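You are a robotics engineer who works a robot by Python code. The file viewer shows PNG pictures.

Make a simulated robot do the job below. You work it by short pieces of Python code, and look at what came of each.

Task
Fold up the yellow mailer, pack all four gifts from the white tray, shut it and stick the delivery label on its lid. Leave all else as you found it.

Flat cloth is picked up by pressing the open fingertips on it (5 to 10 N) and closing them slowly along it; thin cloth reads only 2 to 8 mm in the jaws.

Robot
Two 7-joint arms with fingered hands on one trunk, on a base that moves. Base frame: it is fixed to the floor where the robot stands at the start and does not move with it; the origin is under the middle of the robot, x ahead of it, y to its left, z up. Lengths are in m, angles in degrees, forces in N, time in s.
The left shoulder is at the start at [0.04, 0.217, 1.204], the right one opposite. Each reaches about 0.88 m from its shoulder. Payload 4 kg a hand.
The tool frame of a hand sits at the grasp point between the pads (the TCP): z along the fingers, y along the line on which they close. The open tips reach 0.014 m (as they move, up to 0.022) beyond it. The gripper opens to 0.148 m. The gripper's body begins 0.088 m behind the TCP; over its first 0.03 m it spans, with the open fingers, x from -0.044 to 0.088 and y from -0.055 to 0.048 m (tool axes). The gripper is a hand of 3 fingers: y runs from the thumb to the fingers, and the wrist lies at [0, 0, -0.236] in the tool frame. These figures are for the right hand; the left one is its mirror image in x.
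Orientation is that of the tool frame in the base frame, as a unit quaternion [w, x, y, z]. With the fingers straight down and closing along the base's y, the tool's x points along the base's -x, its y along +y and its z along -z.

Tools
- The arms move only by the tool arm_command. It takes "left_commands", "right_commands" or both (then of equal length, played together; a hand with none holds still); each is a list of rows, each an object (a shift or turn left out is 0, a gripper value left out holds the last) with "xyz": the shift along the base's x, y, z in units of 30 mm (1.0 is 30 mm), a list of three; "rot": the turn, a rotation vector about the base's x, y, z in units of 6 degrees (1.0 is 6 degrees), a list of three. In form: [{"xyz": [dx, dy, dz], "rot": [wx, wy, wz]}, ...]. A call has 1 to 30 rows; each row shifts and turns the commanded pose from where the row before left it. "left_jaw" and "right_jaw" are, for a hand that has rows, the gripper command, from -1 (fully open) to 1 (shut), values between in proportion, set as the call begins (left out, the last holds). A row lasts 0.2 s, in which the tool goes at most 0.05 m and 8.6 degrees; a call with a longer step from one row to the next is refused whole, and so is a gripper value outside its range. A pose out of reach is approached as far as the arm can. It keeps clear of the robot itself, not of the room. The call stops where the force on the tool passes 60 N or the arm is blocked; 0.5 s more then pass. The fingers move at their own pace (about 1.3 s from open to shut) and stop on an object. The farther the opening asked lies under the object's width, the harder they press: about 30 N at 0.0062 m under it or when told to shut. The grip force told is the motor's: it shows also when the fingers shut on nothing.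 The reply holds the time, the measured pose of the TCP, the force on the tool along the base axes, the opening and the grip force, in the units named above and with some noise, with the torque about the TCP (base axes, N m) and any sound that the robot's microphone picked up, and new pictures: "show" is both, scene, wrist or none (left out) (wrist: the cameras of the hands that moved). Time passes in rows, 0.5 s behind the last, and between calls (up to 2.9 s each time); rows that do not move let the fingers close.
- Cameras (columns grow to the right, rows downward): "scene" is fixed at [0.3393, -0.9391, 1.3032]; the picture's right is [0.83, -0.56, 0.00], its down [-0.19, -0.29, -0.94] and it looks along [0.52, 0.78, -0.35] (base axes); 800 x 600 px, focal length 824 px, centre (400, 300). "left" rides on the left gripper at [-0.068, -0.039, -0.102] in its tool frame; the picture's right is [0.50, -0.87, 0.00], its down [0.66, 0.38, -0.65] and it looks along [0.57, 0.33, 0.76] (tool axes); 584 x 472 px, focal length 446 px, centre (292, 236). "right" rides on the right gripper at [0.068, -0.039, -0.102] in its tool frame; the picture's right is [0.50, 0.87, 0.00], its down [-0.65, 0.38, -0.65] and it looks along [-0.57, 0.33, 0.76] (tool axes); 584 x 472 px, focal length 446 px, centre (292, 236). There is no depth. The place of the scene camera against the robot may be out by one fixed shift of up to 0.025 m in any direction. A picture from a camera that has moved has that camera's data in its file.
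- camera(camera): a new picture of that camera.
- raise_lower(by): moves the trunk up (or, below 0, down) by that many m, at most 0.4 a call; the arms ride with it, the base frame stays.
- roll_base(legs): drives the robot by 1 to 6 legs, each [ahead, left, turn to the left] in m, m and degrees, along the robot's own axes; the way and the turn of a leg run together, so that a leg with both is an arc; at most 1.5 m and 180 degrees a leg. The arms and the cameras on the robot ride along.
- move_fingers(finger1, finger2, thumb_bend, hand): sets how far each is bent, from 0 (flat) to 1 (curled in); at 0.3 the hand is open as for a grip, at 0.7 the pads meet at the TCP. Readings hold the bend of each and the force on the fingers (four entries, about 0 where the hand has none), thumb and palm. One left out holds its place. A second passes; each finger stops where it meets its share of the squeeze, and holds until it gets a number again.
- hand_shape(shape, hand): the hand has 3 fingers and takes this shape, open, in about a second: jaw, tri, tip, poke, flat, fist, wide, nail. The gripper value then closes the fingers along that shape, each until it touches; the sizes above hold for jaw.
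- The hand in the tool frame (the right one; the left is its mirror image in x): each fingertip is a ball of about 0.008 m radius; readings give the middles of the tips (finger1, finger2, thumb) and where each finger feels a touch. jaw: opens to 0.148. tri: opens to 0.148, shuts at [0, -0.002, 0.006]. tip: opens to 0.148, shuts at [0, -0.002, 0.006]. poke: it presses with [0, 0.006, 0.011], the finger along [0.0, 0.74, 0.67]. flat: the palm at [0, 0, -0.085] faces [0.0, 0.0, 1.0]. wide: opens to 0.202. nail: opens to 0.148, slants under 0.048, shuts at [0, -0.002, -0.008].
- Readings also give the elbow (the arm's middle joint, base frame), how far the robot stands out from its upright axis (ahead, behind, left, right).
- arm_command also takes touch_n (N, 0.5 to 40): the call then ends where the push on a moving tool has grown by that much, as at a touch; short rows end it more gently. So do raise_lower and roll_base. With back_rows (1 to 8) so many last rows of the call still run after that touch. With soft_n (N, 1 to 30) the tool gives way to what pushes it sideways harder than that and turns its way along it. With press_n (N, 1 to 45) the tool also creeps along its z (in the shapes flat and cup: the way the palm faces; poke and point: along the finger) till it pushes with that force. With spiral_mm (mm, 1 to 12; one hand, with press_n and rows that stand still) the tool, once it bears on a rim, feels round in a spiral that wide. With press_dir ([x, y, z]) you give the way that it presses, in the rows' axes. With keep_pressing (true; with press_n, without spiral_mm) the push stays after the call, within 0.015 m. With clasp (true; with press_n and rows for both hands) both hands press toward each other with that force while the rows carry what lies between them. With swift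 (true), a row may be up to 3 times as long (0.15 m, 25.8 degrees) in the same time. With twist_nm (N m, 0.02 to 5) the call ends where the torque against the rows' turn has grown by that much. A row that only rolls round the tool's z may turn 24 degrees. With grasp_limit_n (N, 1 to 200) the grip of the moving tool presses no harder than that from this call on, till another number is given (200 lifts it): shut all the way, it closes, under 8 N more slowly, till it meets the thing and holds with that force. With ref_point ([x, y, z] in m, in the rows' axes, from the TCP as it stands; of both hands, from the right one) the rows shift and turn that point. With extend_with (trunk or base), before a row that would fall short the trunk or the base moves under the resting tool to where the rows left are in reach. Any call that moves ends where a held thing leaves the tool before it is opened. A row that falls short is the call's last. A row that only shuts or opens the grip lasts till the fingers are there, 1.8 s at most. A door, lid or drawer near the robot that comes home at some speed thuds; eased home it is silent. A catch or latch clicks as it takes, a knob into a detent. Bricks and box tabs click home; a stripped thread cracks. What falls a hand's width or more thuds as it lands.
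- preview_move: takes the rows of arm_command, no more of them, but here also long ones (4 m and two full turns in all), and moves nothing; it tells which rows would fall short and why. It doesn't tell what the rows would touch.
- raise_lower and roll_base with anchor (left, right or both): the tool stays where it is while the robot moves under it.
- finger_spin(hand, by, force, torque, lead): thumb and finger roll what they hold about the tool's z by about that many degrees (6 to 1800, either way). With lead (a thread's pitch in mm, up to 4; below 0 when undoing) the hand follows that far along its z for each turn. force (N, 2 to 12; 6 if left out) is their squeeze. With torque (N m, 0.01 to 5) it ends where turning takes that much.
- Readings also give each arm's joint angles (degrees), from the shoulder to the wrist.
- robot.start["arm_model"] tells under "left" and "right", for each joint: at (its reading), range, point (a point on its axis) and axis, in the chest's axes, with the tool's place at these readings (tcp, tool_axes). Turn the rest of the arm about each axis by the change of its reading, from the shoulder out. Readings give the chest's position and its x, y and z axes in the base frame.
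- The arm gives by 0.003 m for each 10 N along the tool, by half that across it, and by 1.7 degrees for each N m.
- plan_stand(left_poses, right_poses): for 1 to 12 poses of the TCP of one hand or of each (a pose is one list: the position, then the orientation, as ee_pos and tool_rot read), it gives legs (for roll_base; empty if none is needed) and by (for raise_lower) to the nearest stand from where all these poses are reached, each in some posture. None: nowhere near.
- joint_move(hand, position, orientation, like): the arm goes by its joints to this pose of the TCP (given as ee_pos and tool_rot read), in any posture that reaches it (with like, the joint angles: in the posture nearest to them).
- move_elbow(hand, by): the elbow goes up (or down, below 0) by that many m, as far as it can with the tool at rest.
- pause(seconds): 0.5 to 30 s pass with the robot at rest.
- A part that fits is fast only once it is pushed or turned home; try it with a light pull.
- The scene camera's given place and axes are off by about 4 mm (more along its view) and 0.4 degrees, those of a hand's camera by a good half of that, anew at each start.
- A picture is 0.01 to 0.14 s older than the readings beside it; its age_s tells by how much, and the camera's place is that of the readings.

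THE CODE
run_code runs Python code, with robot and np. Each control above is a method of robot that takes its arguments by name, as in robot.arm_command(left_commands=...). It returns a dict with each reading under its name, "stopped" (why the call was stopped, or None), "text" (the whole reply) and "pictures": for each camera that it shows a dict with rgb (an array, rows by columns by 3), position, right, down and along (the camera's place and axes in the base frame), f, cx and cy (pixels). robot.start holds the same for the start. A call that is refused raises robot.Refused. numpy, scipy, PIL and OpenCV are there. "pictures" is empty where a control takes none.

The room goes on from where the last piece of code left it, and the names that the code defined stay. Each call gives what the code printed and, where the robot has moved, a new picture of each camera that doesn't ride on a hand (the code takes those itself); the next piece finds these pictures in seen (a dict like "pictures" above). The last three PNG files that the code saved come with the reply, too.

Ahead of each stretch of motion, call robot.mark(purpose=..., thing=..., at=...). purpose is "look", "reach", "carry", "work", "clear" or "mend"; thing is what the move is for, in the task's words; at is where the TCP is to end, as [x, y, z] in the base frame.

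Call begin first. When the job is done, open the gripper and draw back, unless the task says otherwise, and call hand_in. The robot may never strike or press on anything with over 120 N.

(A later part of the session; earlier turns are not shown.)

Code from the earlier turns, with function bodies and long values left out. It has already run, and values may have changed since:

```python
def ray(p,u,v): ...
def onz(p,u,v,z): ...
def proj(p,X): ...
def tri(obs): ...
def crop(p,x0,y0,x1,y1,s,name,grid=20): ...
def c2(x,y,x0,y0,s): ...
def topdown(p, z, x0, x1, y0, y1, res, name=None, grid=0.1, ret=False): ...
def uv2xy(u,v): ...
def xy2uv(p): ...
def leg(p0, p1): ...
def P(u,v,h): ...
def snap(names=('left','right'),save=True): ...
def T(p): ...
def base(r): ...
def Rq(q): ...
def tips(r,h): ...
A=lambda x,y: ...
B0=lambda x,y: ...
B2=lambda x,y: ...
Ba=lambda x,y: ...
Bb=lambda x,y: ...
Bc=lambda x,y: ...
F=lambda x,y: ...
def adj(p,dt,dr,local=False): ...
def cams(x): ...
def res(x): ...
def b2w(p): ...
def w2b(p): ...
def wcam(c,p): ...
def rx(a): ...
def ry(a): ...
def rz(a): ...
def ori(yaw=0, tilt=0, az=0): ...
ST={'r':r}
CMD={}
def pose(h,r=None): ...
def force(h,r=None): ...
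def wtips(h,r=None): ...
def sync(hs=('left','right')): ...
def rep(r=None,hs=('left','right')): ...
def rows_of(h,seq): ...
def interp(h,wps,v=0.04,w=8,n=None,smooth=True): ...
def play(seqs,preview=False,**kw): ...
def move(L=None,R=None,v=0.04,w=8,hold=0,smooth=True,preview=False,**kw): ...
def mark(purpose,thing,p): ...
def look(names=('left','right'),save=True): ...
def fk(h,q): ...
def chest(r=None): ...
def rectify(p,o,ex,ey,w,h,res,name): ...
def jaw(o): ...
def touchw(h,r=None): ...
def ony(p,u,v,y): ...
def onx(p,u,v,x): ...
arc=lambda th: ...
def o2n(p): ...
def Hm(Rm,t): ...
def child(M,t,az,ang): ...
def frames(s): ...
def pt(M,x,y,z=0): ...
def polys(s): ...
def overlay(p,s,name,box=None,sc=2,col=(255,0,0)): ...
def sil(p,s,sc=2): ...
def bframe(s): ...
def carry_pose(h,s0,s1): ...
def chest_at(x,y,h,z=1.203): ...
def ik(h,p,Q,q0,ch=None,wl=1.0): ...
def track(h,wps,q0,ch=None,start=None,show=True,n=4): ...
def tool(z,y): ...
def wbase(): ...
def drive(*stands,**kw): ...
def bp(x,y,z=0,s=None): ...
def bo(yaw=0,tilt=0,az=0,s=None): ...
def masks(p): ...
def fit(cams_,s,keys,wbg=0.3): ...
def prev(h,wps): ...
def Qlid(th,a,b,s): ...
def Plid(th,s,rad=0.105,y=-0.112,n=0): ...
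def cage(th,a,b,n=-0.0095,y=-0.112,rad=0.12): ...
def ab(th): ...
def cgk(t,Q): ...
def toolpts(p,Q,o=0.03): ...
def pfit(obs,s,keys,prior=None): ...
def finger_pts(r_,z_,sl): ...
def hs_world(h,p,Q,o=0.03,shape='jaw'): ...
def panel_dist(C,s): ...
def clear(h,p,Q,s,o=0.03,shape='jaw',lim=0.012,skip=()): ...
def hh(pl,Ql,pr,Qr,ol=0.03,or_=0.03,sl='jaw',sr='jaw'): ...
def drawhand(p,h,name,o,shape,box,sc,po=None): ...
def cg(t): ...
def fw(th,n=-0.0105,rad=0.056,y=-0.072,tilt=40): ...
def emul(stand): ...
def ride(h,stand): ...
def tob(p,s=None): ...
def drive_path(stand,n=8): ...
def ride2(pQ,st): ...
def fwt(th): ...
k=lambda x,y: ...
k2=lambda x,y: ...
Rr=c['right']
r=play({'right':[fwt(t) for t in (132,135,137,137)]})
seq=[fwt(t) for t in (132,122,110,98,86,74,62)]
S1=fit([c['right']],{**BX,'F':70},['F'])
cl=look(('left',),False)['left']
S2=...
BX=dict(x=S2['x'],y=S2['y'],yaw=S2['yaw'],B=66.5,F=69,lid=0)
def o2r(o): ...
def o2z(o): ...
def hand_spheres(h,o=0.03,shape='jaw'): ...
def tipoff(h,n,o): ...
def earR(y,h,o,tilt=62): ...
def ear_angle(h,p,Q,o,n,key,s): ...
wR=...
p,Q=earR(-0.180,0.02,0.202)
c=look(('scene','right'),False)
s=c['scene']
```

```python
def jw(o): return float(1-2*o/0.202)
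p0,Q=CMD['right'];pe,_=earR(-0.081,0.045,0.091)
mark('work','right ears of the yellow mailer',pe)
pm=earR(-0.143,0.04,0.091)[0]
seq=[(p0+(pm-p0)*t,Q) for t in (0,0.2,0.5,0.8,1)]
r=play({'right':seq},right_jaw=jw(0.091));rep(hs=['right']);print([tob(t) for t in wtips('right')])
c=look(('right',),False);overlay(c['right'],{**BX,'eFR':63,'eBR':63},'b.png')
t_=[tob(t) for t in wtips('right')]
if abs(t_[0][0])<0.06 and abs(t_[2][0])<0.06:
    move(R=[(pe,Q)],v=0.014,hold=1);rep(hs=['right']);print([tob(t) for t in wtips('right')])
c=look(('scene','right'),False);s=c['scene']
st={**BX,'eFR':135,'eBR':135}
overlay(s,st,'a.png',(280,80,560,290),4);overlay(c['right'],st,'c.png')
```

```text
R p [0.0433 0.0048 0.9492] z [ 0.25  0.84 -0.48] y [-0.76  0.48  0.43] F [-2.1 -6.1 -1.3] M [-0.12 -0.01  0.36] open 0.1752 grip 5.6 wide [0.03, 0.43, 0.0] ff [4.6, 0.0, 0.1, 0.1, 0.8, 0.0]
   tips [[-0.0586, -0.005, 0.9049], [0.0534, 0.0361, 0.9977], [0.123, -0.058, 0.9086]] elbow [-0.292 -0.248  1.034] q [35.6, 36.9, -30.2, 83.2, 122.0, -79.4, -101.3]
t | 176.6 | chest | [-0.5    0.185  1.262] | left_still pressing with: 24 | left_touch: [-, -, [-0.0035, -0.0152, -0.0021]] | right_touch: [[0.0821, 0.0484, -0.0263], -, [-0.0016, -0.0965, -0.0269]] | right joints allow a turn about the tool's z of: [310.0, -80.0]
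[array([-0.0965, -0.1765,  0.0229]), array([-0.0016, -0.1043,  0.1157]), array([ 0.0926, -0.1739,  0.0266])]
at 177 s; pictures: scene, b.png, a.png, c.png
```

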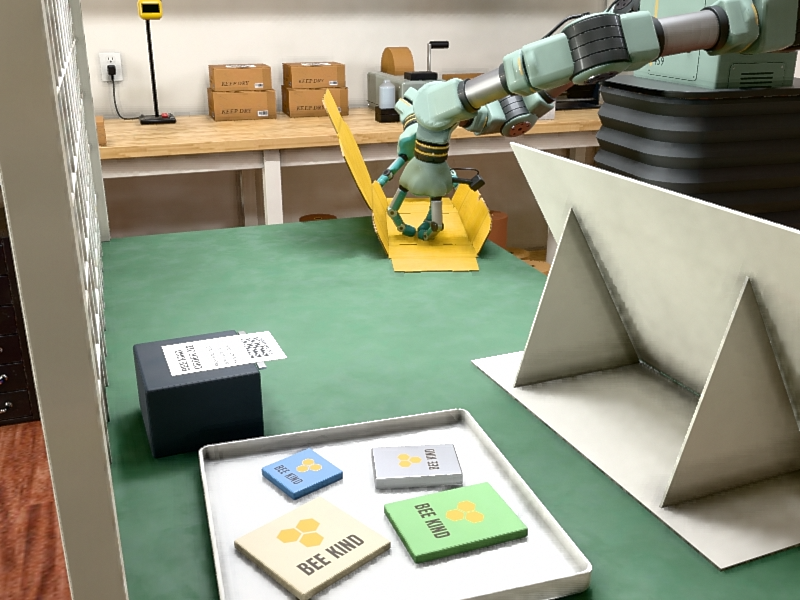

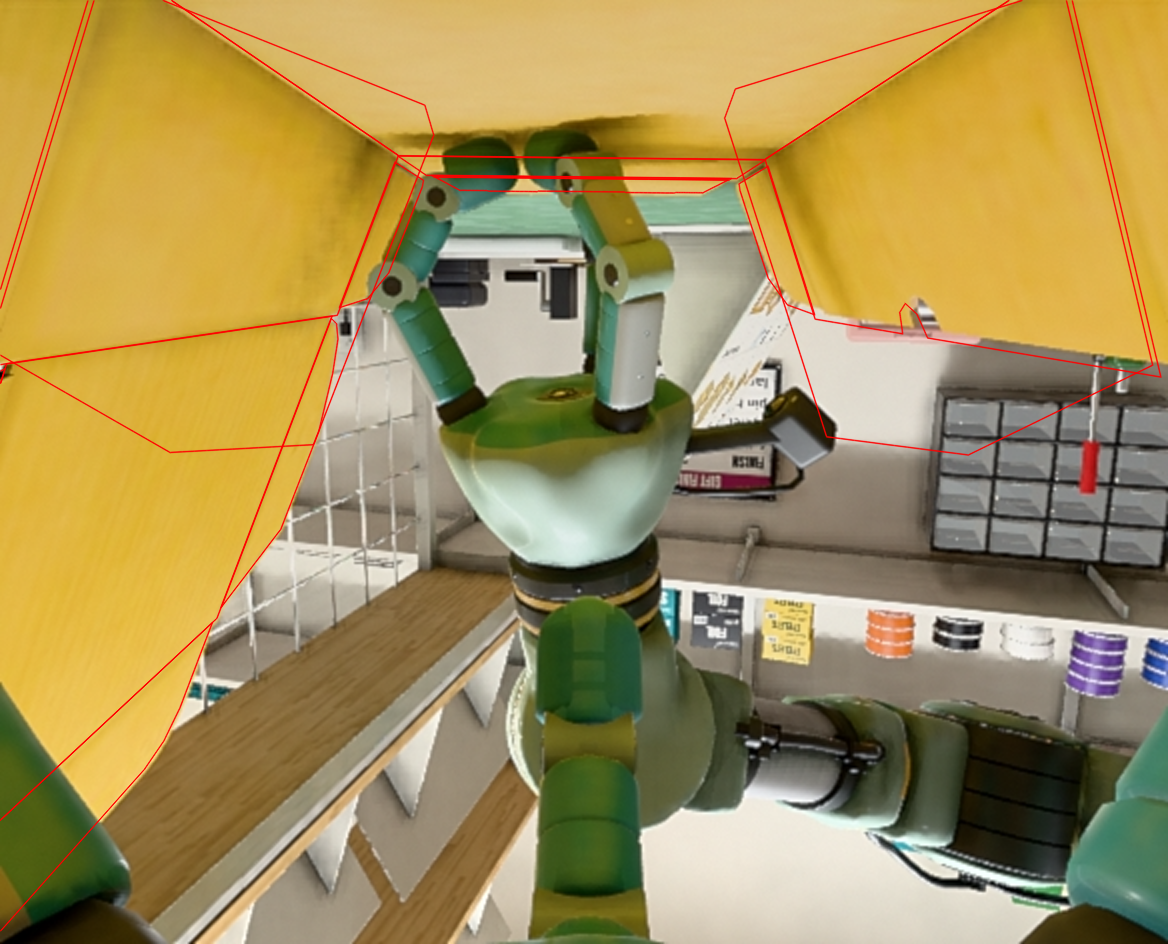

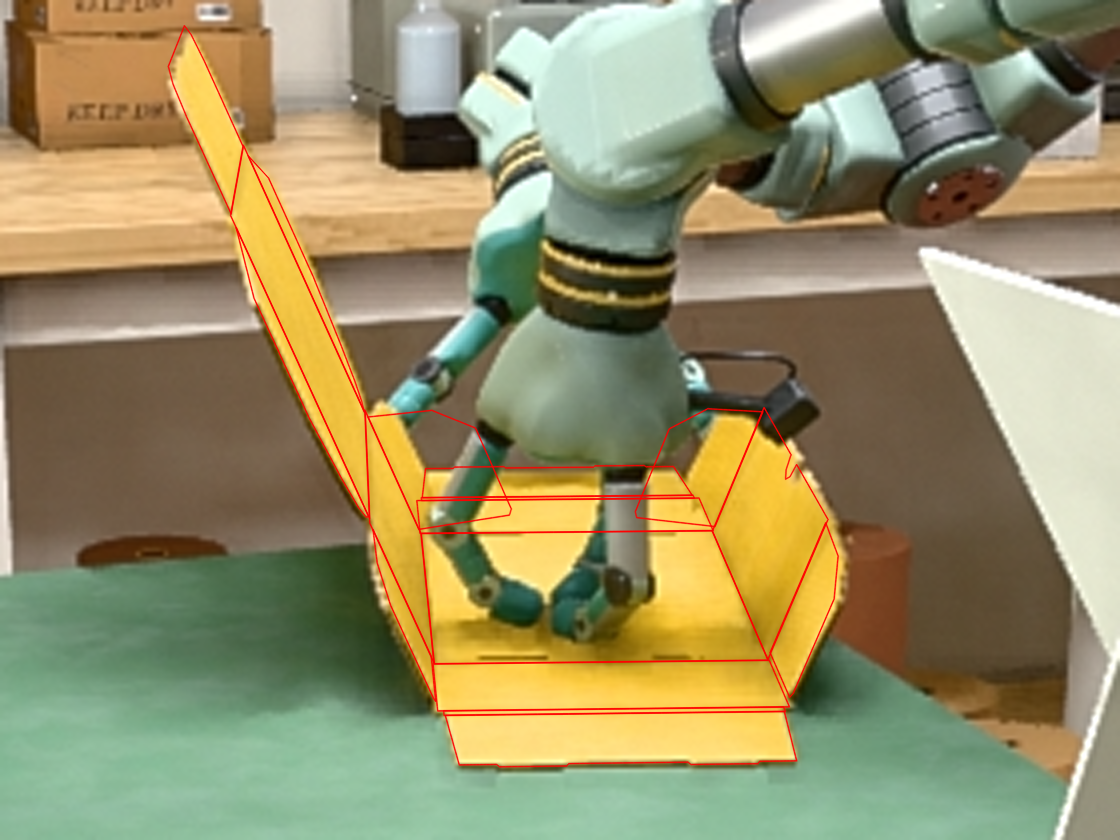

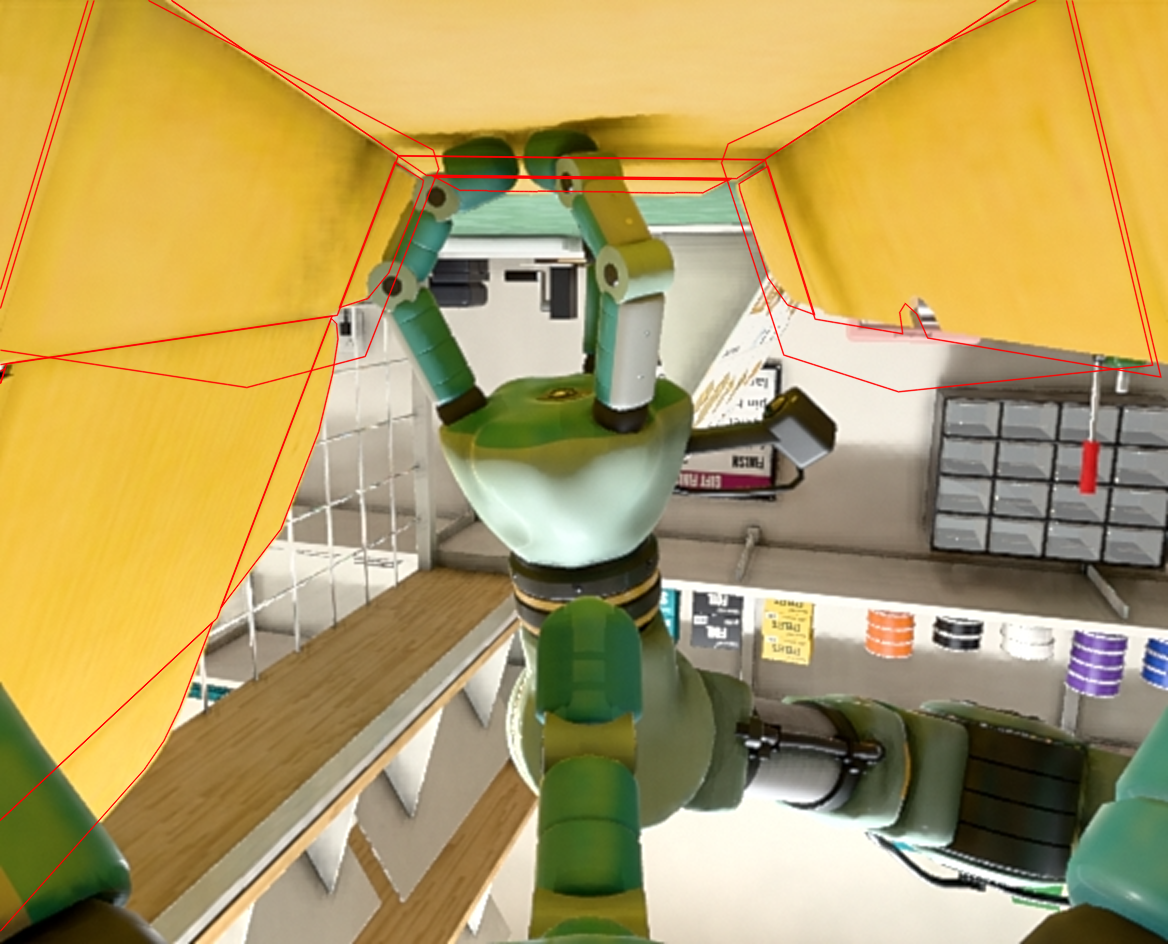

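```python
mark('mend','right ears of the yellow mailer',p0)
move(R=[(p0+[0,0,0.002],Q)],v=0.006)
ST['r']=robot.move_fingers(finger1=0.45,finger2=0.45,thumb_bend=0.45,hand='right');rep(hs=['right']);print([tob(t) for t in wtips('right')])
c=look(('scene','right'),False);s=c['scene']
st={**BX,'eFR':63,'eBR':63}
overlay(s,st,'a.png',(280,80,560,290),4);overlay(c['right'],st,'c.png')
```

```text
R p [0.0431 0.0008 0.9491] z [ 0.26  0.84 -0.47] y [-0.76  0.48  0.44] F [-0.8 -1.8 -0.6] M [-0.04  0.04  0.  ] open 0.1097 grip 1.4 fingers [0.33, 0.45, 0.35] ff [1.3, 0.1, 0.0, 0.0, 1.0, 0.0]
   tips [[-0.0228, 0.0099, 0.9128], [0.0524, 0.0303, 0.9939], [0.0967, -0.0242, 0.9156]] elbow [-0.296 -0.251  1.034] q [34.9, 37.5, -29.7, 83.7, 122.3, -78.9, -101.4]
t | 178.8 | chest | [-0.499  0.187  1.263] | left_mean force: [0.1, -0.82, 23.98] | left_still pressing with: 24 | left_touch: [-, -, [-0.0045, -0.0161, -0.0015]] | right_mean force: [0.61, 1.66, -0.58] | right_touch: [[0.0591, 0.0354, 0.0101], -, [-0.0009, -0.0619, 0.0131]]
[array([-0.0667, -0.1517,  0.0308]), array([-0.0008, -0.1102,  0.1119]), array([ 0.0575, -0.1493,  0.0336])]
at 179 s; pictures: scene, a.png, c.png
```

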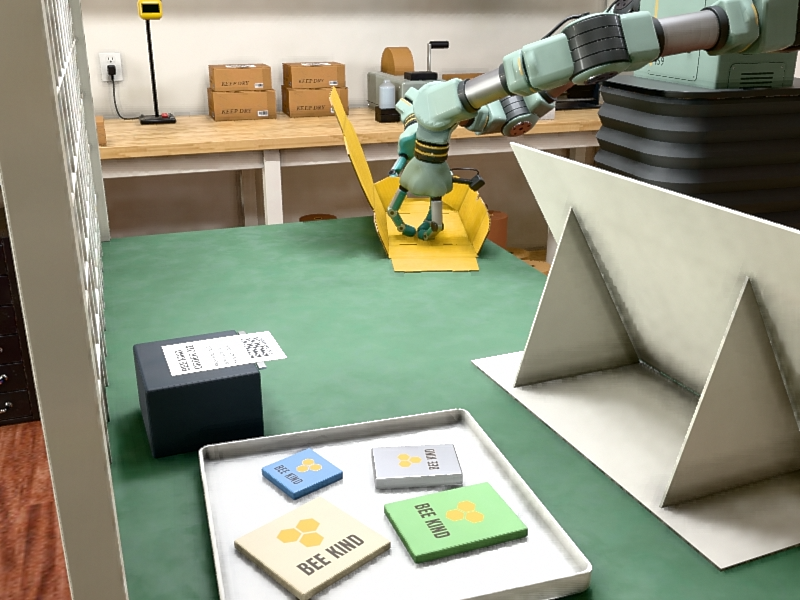

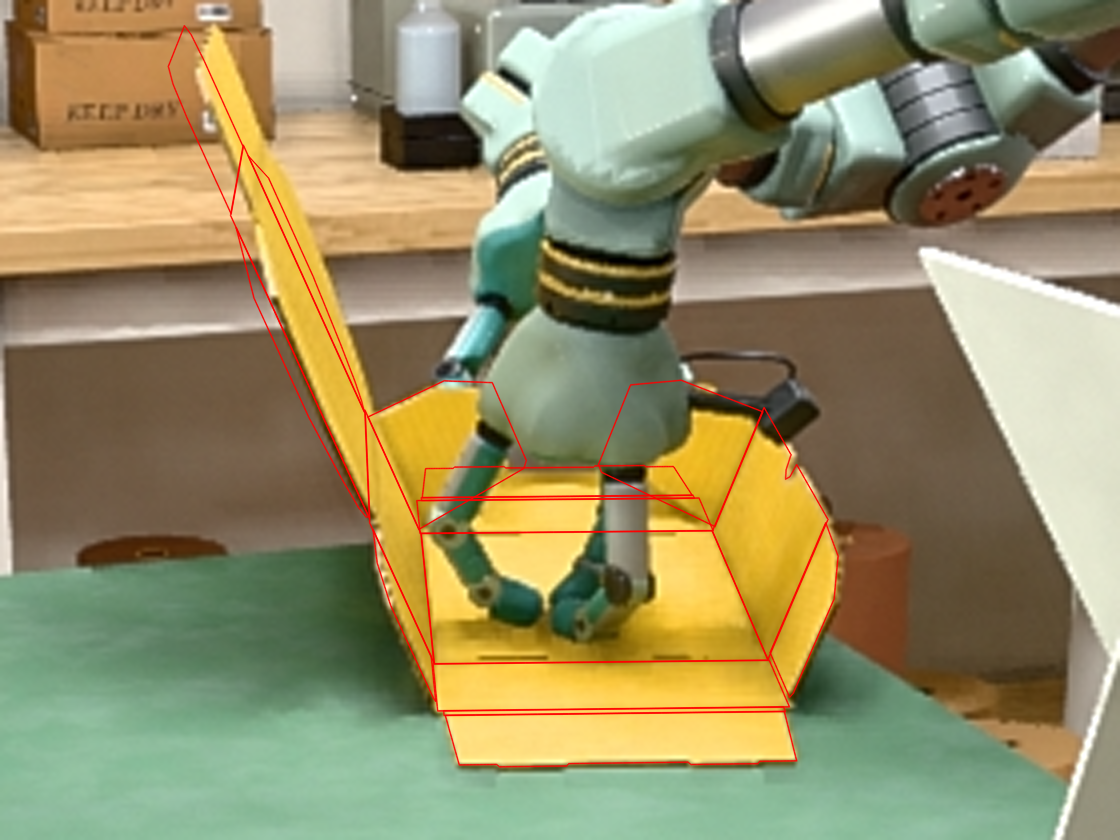

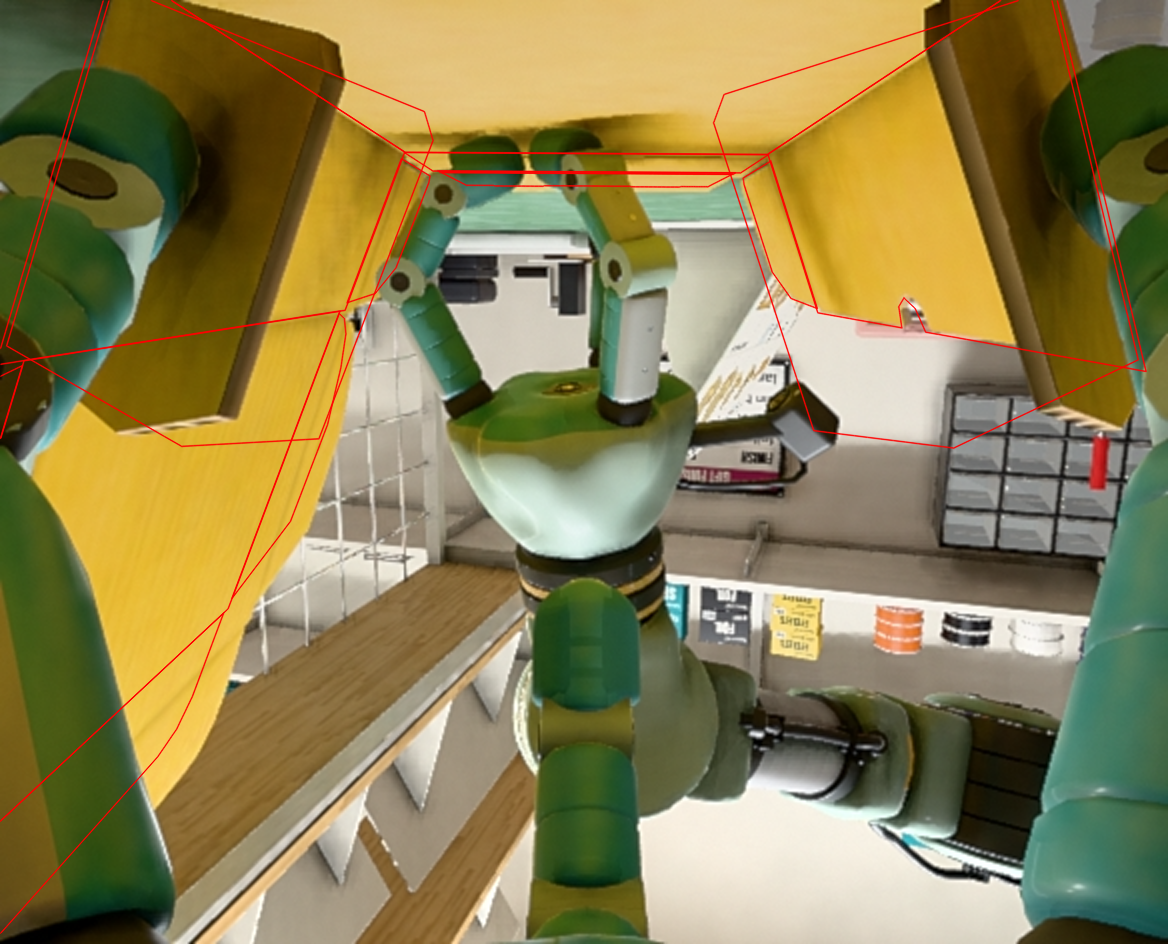

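```python
mark('work','right ears of the yellow mailer',pe)
p1=CMD['right'][0]
r=play({'right':[(p1+(pm-p1)*t,Q) for t in (0.2,0.6,1)]});t_=[tob(t) for t in wtips('right')];print(t_,r['right_bend'])
if abs(t_[0][0])<0.056 and abs(t_[2][0])<0.056:
    move(R=[(pe,Q)],v=0.014,hold=1)
rep(hs=['right']);print([tob(t) for t in wtips('right')])
c=look(('scene','right'),False);s=c['scene']
st={**BX,'eFR':135,'eBR':135}
overlay(s,st,'a.png',(280,80,560,290),4);overlay(c['right'],st,'c.png')
```

```text
[array([-0.0668, -0.1466,  0.0327]), array([-0.0013, -0.1054,  0.1132]), array([ 0.0568, -0.1447,  0.0347])] [0.34, 0.45, 0.35]
R p [0.0439 0.0056 0.9504] z [ 0.26  0.84 -0.47] y [-0.76  0.48  0.44] F [-0.9 -2.6 -1.5] M [-0.12  0.03  0.  ] open 0.1091 grip 1.6 fingers [0.34, 0.45, 0.35] ff [1.6, 0.0, 0.1, 0.0, 1.4, 0.0]
   tips [[-0.0214, 0.0148, 0.9147], [0.0533, 0.0351, 0.9952], [0.0973, -0.0196, 0.9167]] elbow [-0.292 -0.249  1.033] q [35.1, 37.0, -30.0, 84.0, 121.4, -78.5, -100.7]
t | 180.0 | chest | [-0.5    0.187  1.263] | left_still pressing with: 24 | left_touch: [-, -, [-0.0043, -0.0164, -0.0015]] | right_touch: [[0.0587, 0.0356, 0.0112], -, [-0.0027, -0.063, 0.0135]] | right joints allow a turn about the tool's z of: [310.0, -80.0]
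[array([-0.0668, -0.1466,  0.0327]), array([-0.0013, -0.1054,  0.1132]), array([ 0.0568, -0.1447,  0.0347])]
at 180 s; pictures: scene, a.png, c.png
```

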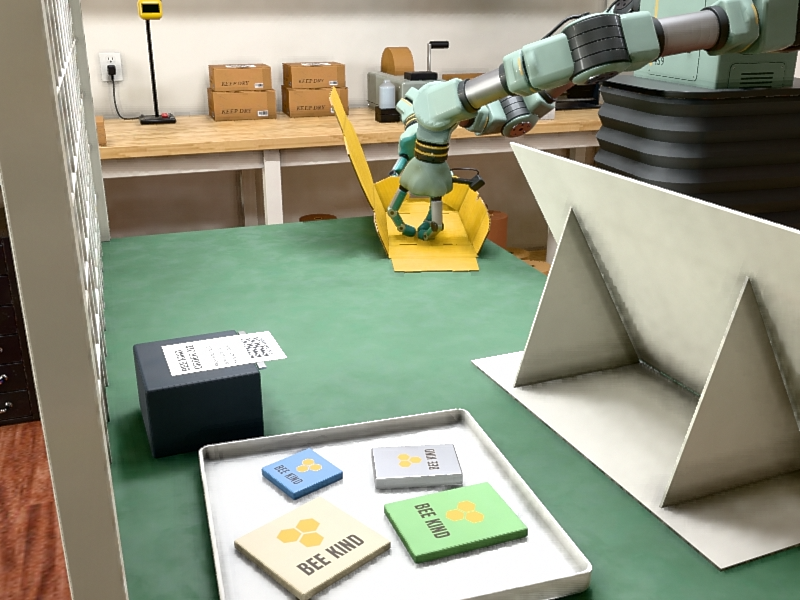

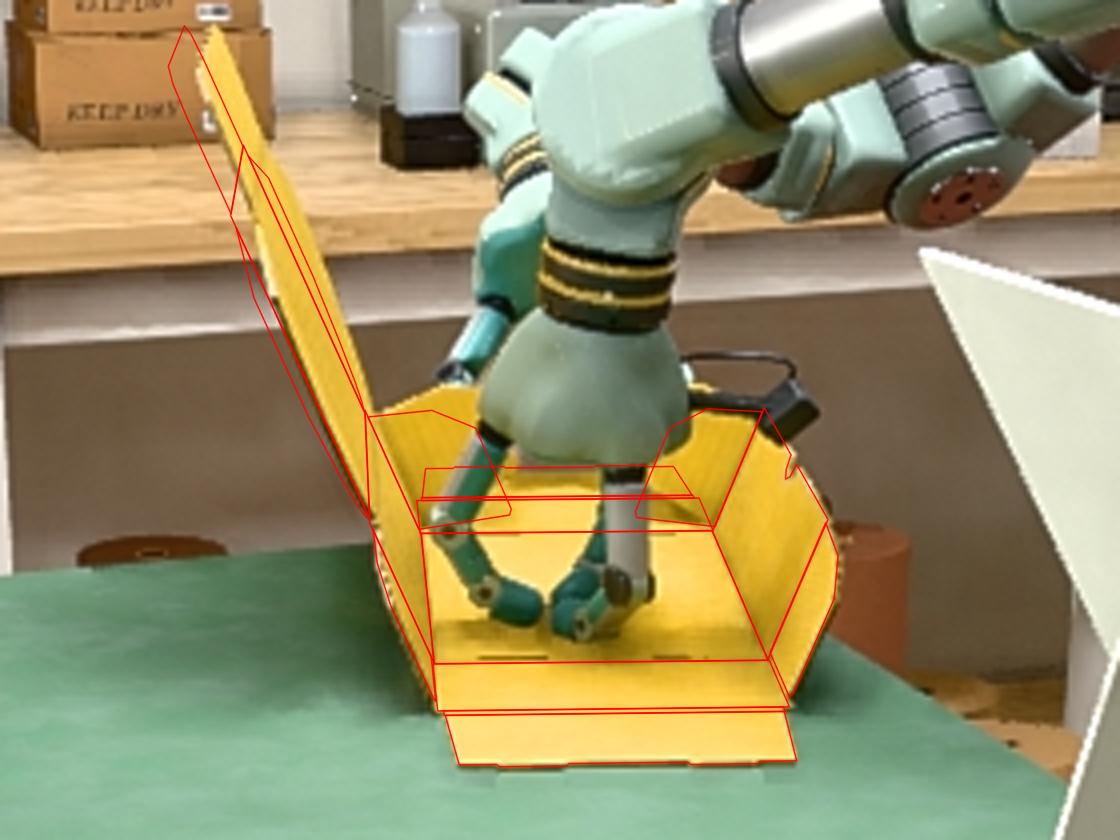

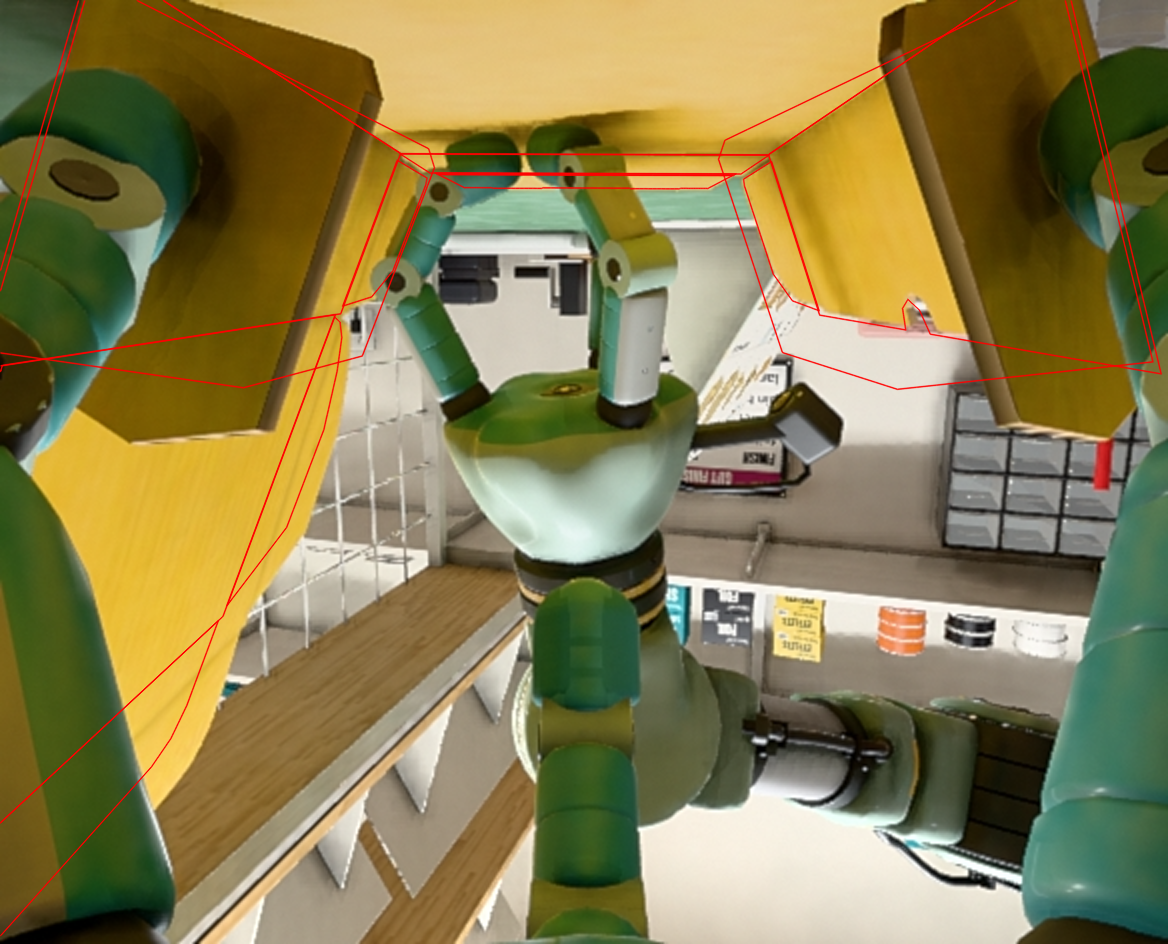

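```python
ST['r']=robot.move_fingers(finger1=0.46,thumb_bend=0.46,hand='right');rep(hs=['right']);t_=[tob(t) for t in wtips('right')];print(t_)
```

```text
R p [0.0442 0.0064 0.9504] z [ 0.26  0.84 -0.47] y [-0.76  0.48  0.44] F [-0.4 -0.7 -1.3] M [-0.05  0.06  0.02] open 0.1109 grip 0.9 fingers [0.34, 0.45, 0.37] ff [1.3, 0.0, 0.0, 0.1, 1.0, 0.0]
   tips [[-0.0208, 0.0148, 0.913], [0.0536, 0.0357, 0.9953], [0.0999, -0.0218, 0.916]] elbow [-0.293 -0.248  1.032] q [35.1, 36.9, -30.0, 84.0, 121.5, -78.4, -100.7]
t | 180.9 | chest | [-0.5    0.187  1.263] | left_mean force: [0.08, -1.56, 23.67] | left_still pressing with: 24 | left_touch: [-, -, [-0.0042, -0.0152, -0.002]] | right_mean force: [1.77, 1.65, -0.37] | right_touch: [[0.0595, 0.0355, 0.0111], -, [-0.0011, -0.0655, 0.0108]]
[array([-0.0662, -0.1465,  0.031 ]), array([-0.0013, -0.1047,  0.1133]), array([ 0.0599, -0.146 ,  0.034 ])]
at 181 s; pictures: scene
```

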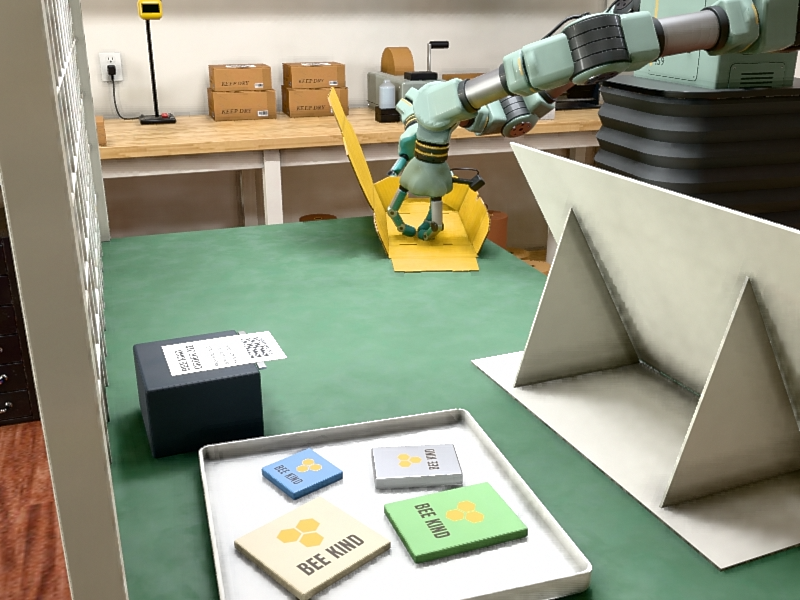

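```python
tm=(wtips('right')[0]+wtips('right')[2])/2;p,Q=CMD['right']
d1=bp(0,-0.128,0.046)-tm;d2=bp(0,-0.096,0.051)-tm
def ang_from_tip(t,key,s):
    M=frames({**s,key:0})[key];l=(np.linalg.inv(M)@np.r_[t,1])[:3];r_=np.hypot(l[0],l[2])
    return (np.degrees(np.arctan2(l[2],l[0]))+90)%360-90+np.degrees(np.arcsin(0.0095/r_))
print(ang_from_tip(wtips('right')[0]+d2,'eFR',BX),ang_from_tip(wtips('right')[2]+d2,'eBR',BX))
mark('work','right ears of the yellow mailer',p+d2)
move(R=[(p+d1,Q),(p+d2,Q)],v=0.011,hold=1);rep(hs=['right']);print([tob(t) for t in wtips('right')])
c=look(('scene','right'),False);s=c['scene']
st={**BX,'eFR':135,'eBR':135}
overlay(s,st,'a.png',(280,80,560,290),4);overlay(c['right'],st,'c.png')
```

```text
137.31266929477758 133.9907054362154
R p [0.0613 0.0531 0.9689] z [ 0.26  0.84 -0.47] y [-0.76  0.49  0.44] F [-0.3 -2.   0.9] M [-0.11  0.03 -0.01] open 0.1095 grip 1.0 fingers [0.34, 0.45, 0.37] ff [1.0, 0.0, 0.0, 0.1, 1.0, 0.0]
   tips [[-0.0023, 0.061, 0.9322], [0.0707, 0.0825, 1.0137], [0.117, 0.0248, 0.9346]] elbow [-0.266 -0.225  1.033] q [39.2, 32.6, -33.1, 85.0, 116.0, -76.3, -95.0]
t | 182.8 | chest | [-0.499  0.187  1.263] | left_still pressing with: 24 | left_touch: [-, -, [-0.0039, -0.0154, -0.0015]] | right_touch: [[0.0666, 0.0426, 0.0157], -, [-0.0052, -0.077, 0.0144]] | right joints allow a turn about the tool's z of: [310.0, -80.0]
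[array([-0.0621, -0.0968,  0.0502]), array([ 0.0013, -0.0549,  0.1317]), array([ 0.0626, -0.0965,  0.0526])]
at 183 s; pictures: scene, a.png, c.png
```

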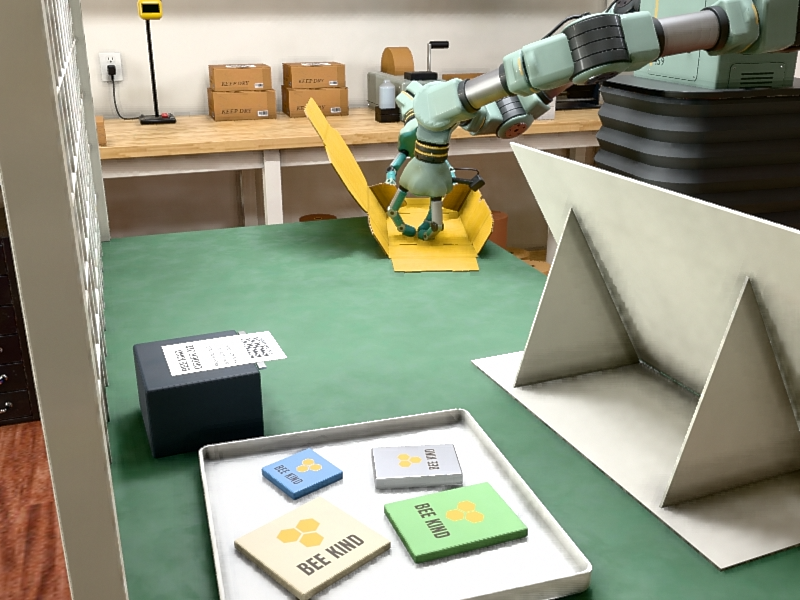

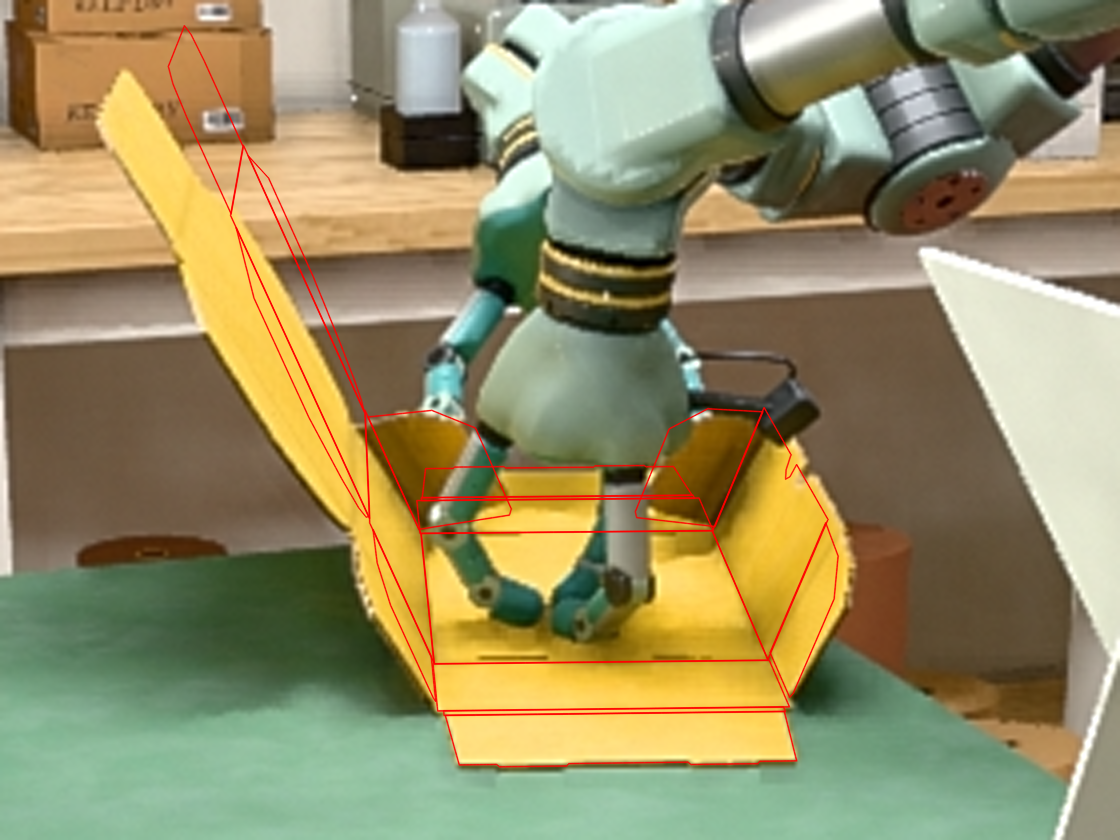

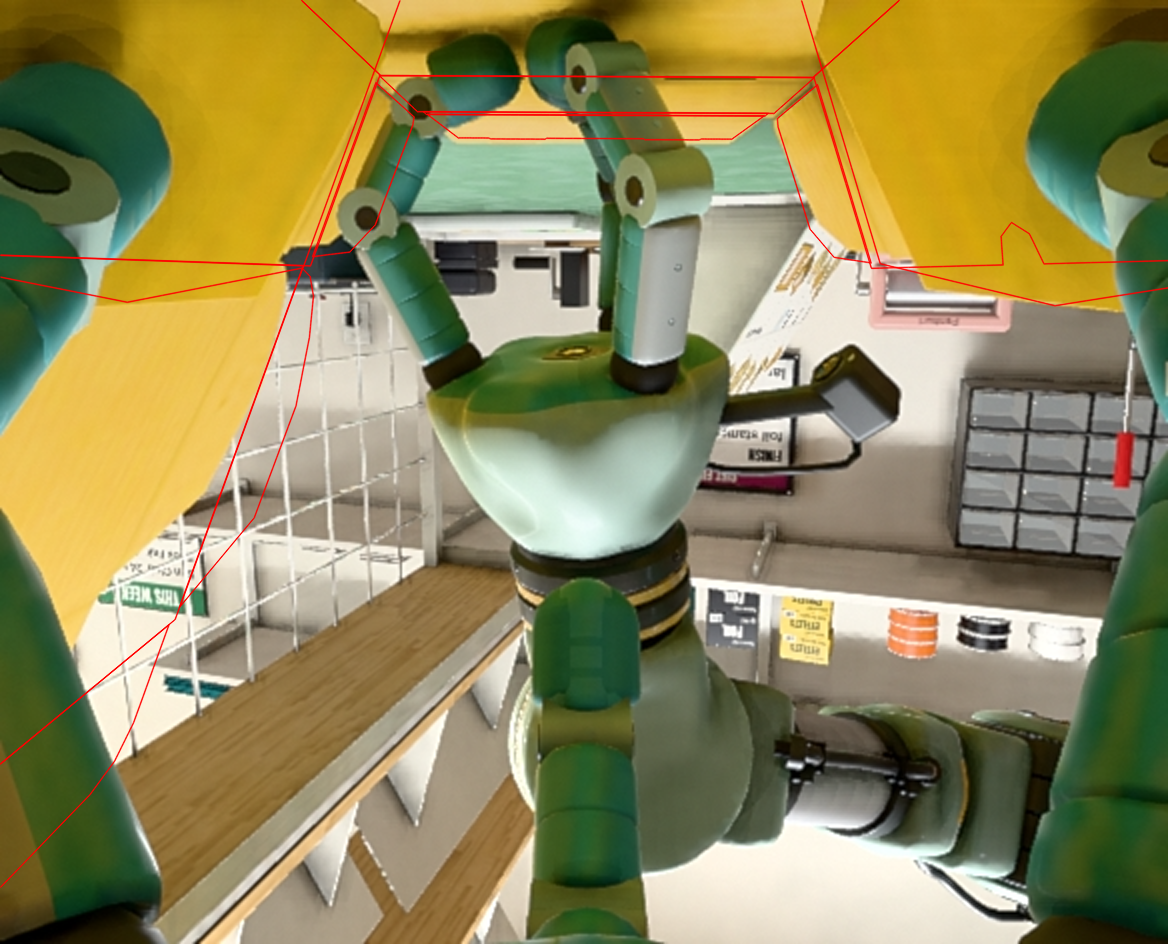

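```python
p,Q=CMD['right'];Rb=bframe(BX)[:3,:3]
r=move(R=[(p+Rb@[0,0.003,-0.008],Q)],v=0.004,hold=1);print(r['right_finger forces'])
mark('clear','right ears of the yellow mailer',p+Rb@[0,-0.11,0])
move(R=[(p+Rb@[0,-0.05,-0.004],Q),(p+Rb@[0,-0.11,0.0],Q)],v=0.022);rep(hs=['right'])
c=look(('scene','right'),False);s=c['scene']
st=fit([s],{**BX,'eFR':66,'eBR':66},['B']);st=fit([c['right']],st,['eFR','eBR','F']);print(st)
overlay(s,st,'a.png',(280,80,560,290),4);overlay(c['right'],st,'c.png')
```

```text
[0.9, 0.0, 0.0, 0.1, 1.0, 0.0]
R p [0.0511 0.0196 0.9608] z [ 0.26  0.84 -0.47] y [-0.76  0.48  0.44] F [-0.6 -0.6  0.2] M [-0.05 -0.   -0.02] open 0.1077 grip 0.0 fingers [0.36, 0.45, 0.38] ff [0.3, 0.1, 0.0, 0.0, 0.3, 0.1]
   tips [[-0.0102, 0.0276, 0.9254], [0.0604, 0.0489, 1.0057], [0.1064, -0.009, 0.9268]] elbow [-0.281 -0.244  1.035] q [37.0, 35.8, -31.0, 84.4, 120.2, -78.1, -98.4]
t | 185.1 | chest | [-0.499  0.187  1.263] | left_still pressing with: 24 | left_touch: [-, -, [-0.0035, -0.0166, -0.0022]] | right joints allow a turn about the tool's z of: [310.0, -80.0] | stopped in row 5 (right hand): the held thing left the tool; the commanded pose is now the measured one
{'x': 0.0855, 'y': 0.1354, 'yaw': -17.0609, 'B': 55.2046, 'F': 60.5166, 'lid': 0, 'eFR': 77.8614, 'eBR': 81.177}
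at 185 s; pictures: scene, a.png, c.png
```

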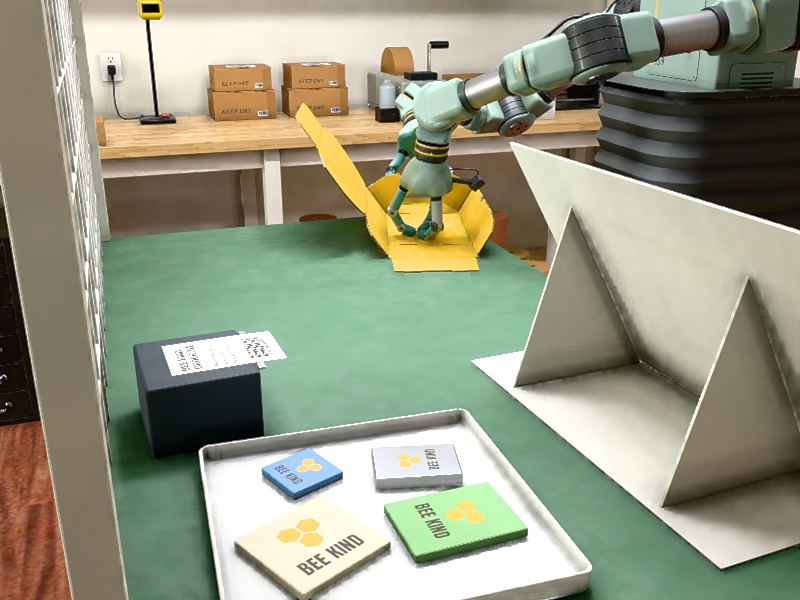

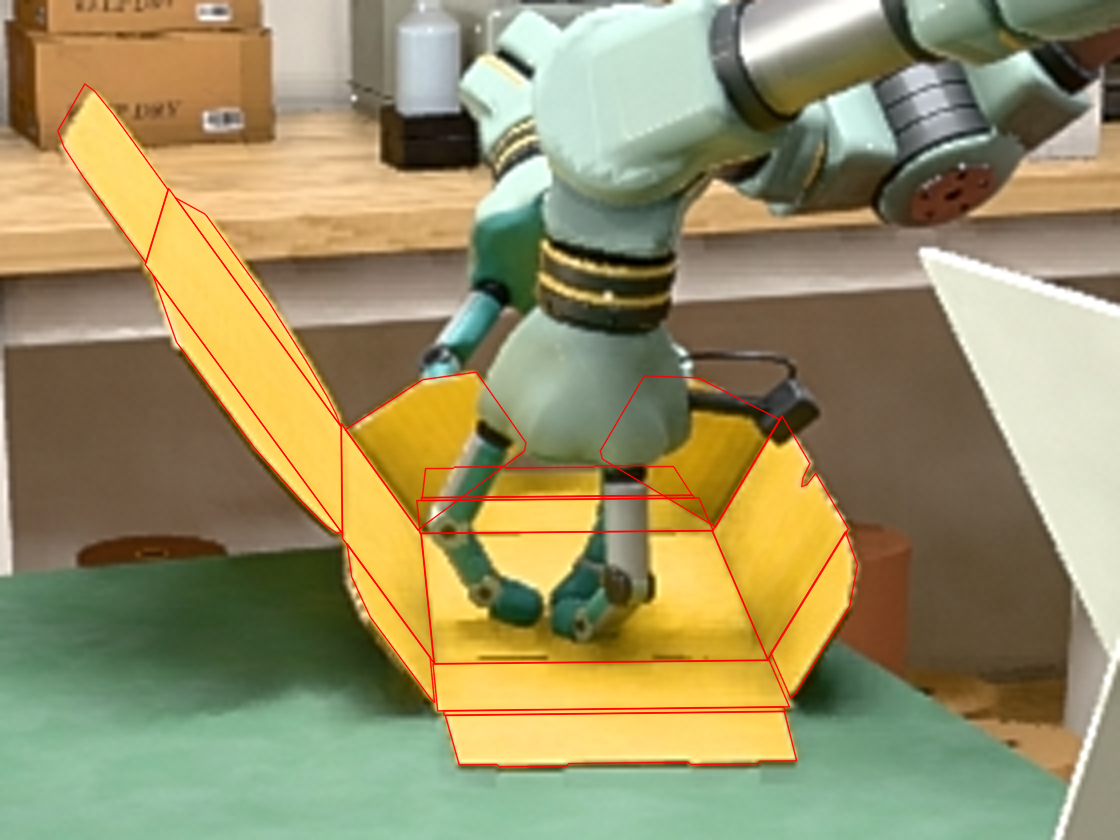

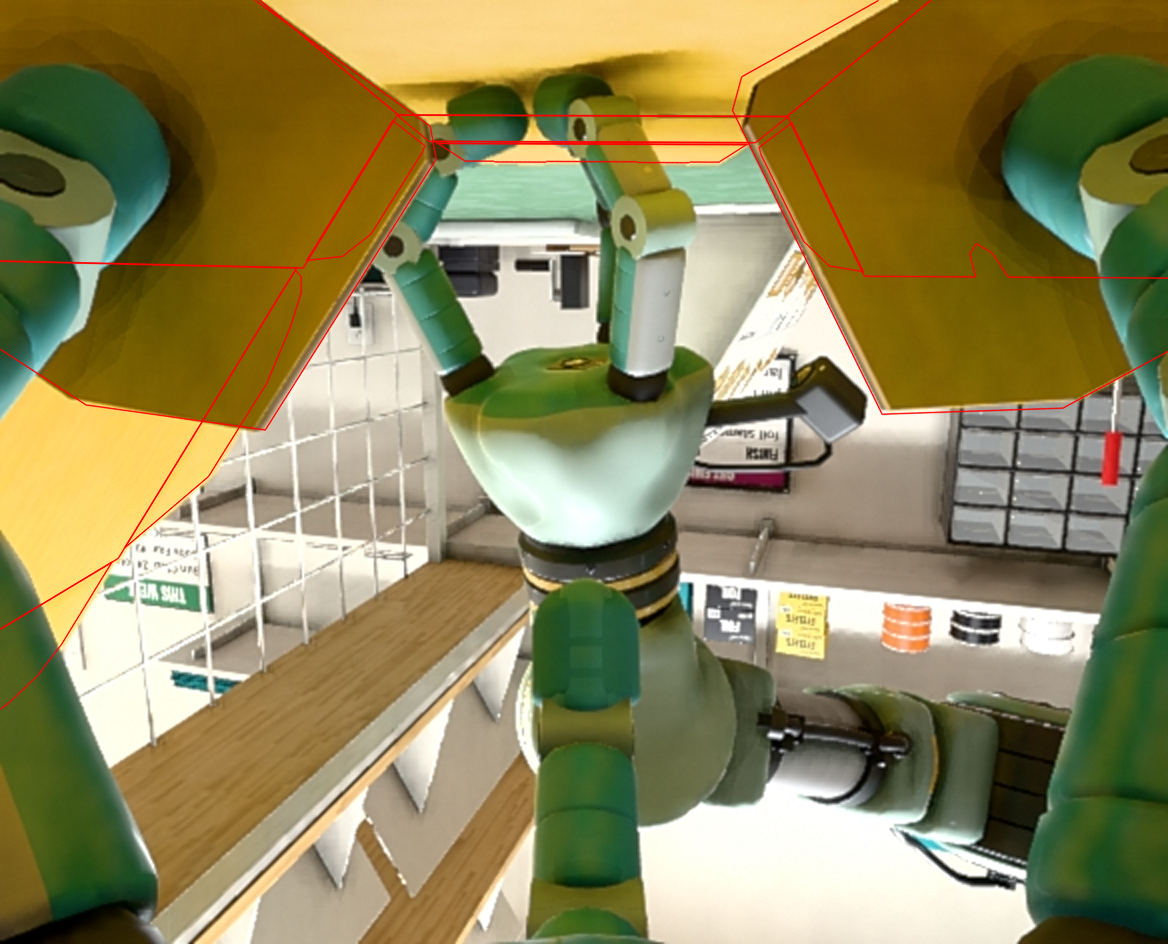

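```python
p,Q=CMD['right']
mark('clear','right ears of the yellow mailer',p+Rb@[0,-0.085,-0.005])
move(R=[(p+Rb@[0,-0.085,-0.005],Q)],v=0.025);rep(hs=['right'])
c=look(('scene','right'),False);s=c['scene']
st=fit([s],{**BX,'eFR':66,'eBR':66,'B':64},['B','lid']);st=fit([c['right']],st,['eFR','eBR','F']);print(st)
overlay(s,st,'a.png',(280,80,560,290),4);overlay(c['right'],st,'c.png')
```

```text
R p [ 0.0264 -0.0607  0.9555] z [ 0.26  0.84 -0.47] y [-0.76  0.48  0.44] F [ 0.3  0.3 -0.3] M [ 0.02  0.   -0.02] open 0.1077 grip 0.1 fingers [0.36, 0.45, 0.38] ff [0.0, 0.1, 0.0, 0.0, 0.1, 0.0]
   tips [[-0.0348, -0.0526, 0.9201], [0.0356, -0.0315, 1.0005], [0.0817, -0.0891, 0.9215]] elbow [-0.317 -0.283  1.049] q [33.1, 43.4, -26.3, 81.4, 130.6, -84.0, -105.4]
t | 186.9 | chest | [-0.5    0.187  1.263] | left_still pressing with: 24 | left_touch: [-, -, [-0.0038, -0.016, -0.0016]] | right joints allow a turn about the tool's z of: [310.0, -110.0]
{'x': 0.0855, 'y': 0.1354, 'yaw': -17.0609, 'B': 54.3086, 'F': 60.0488, 'lid': 1.2354, 'eFR': 71.5957, 'eBR': 70.6349}
at 187 s; pictures: scene, a.png, c.png
```

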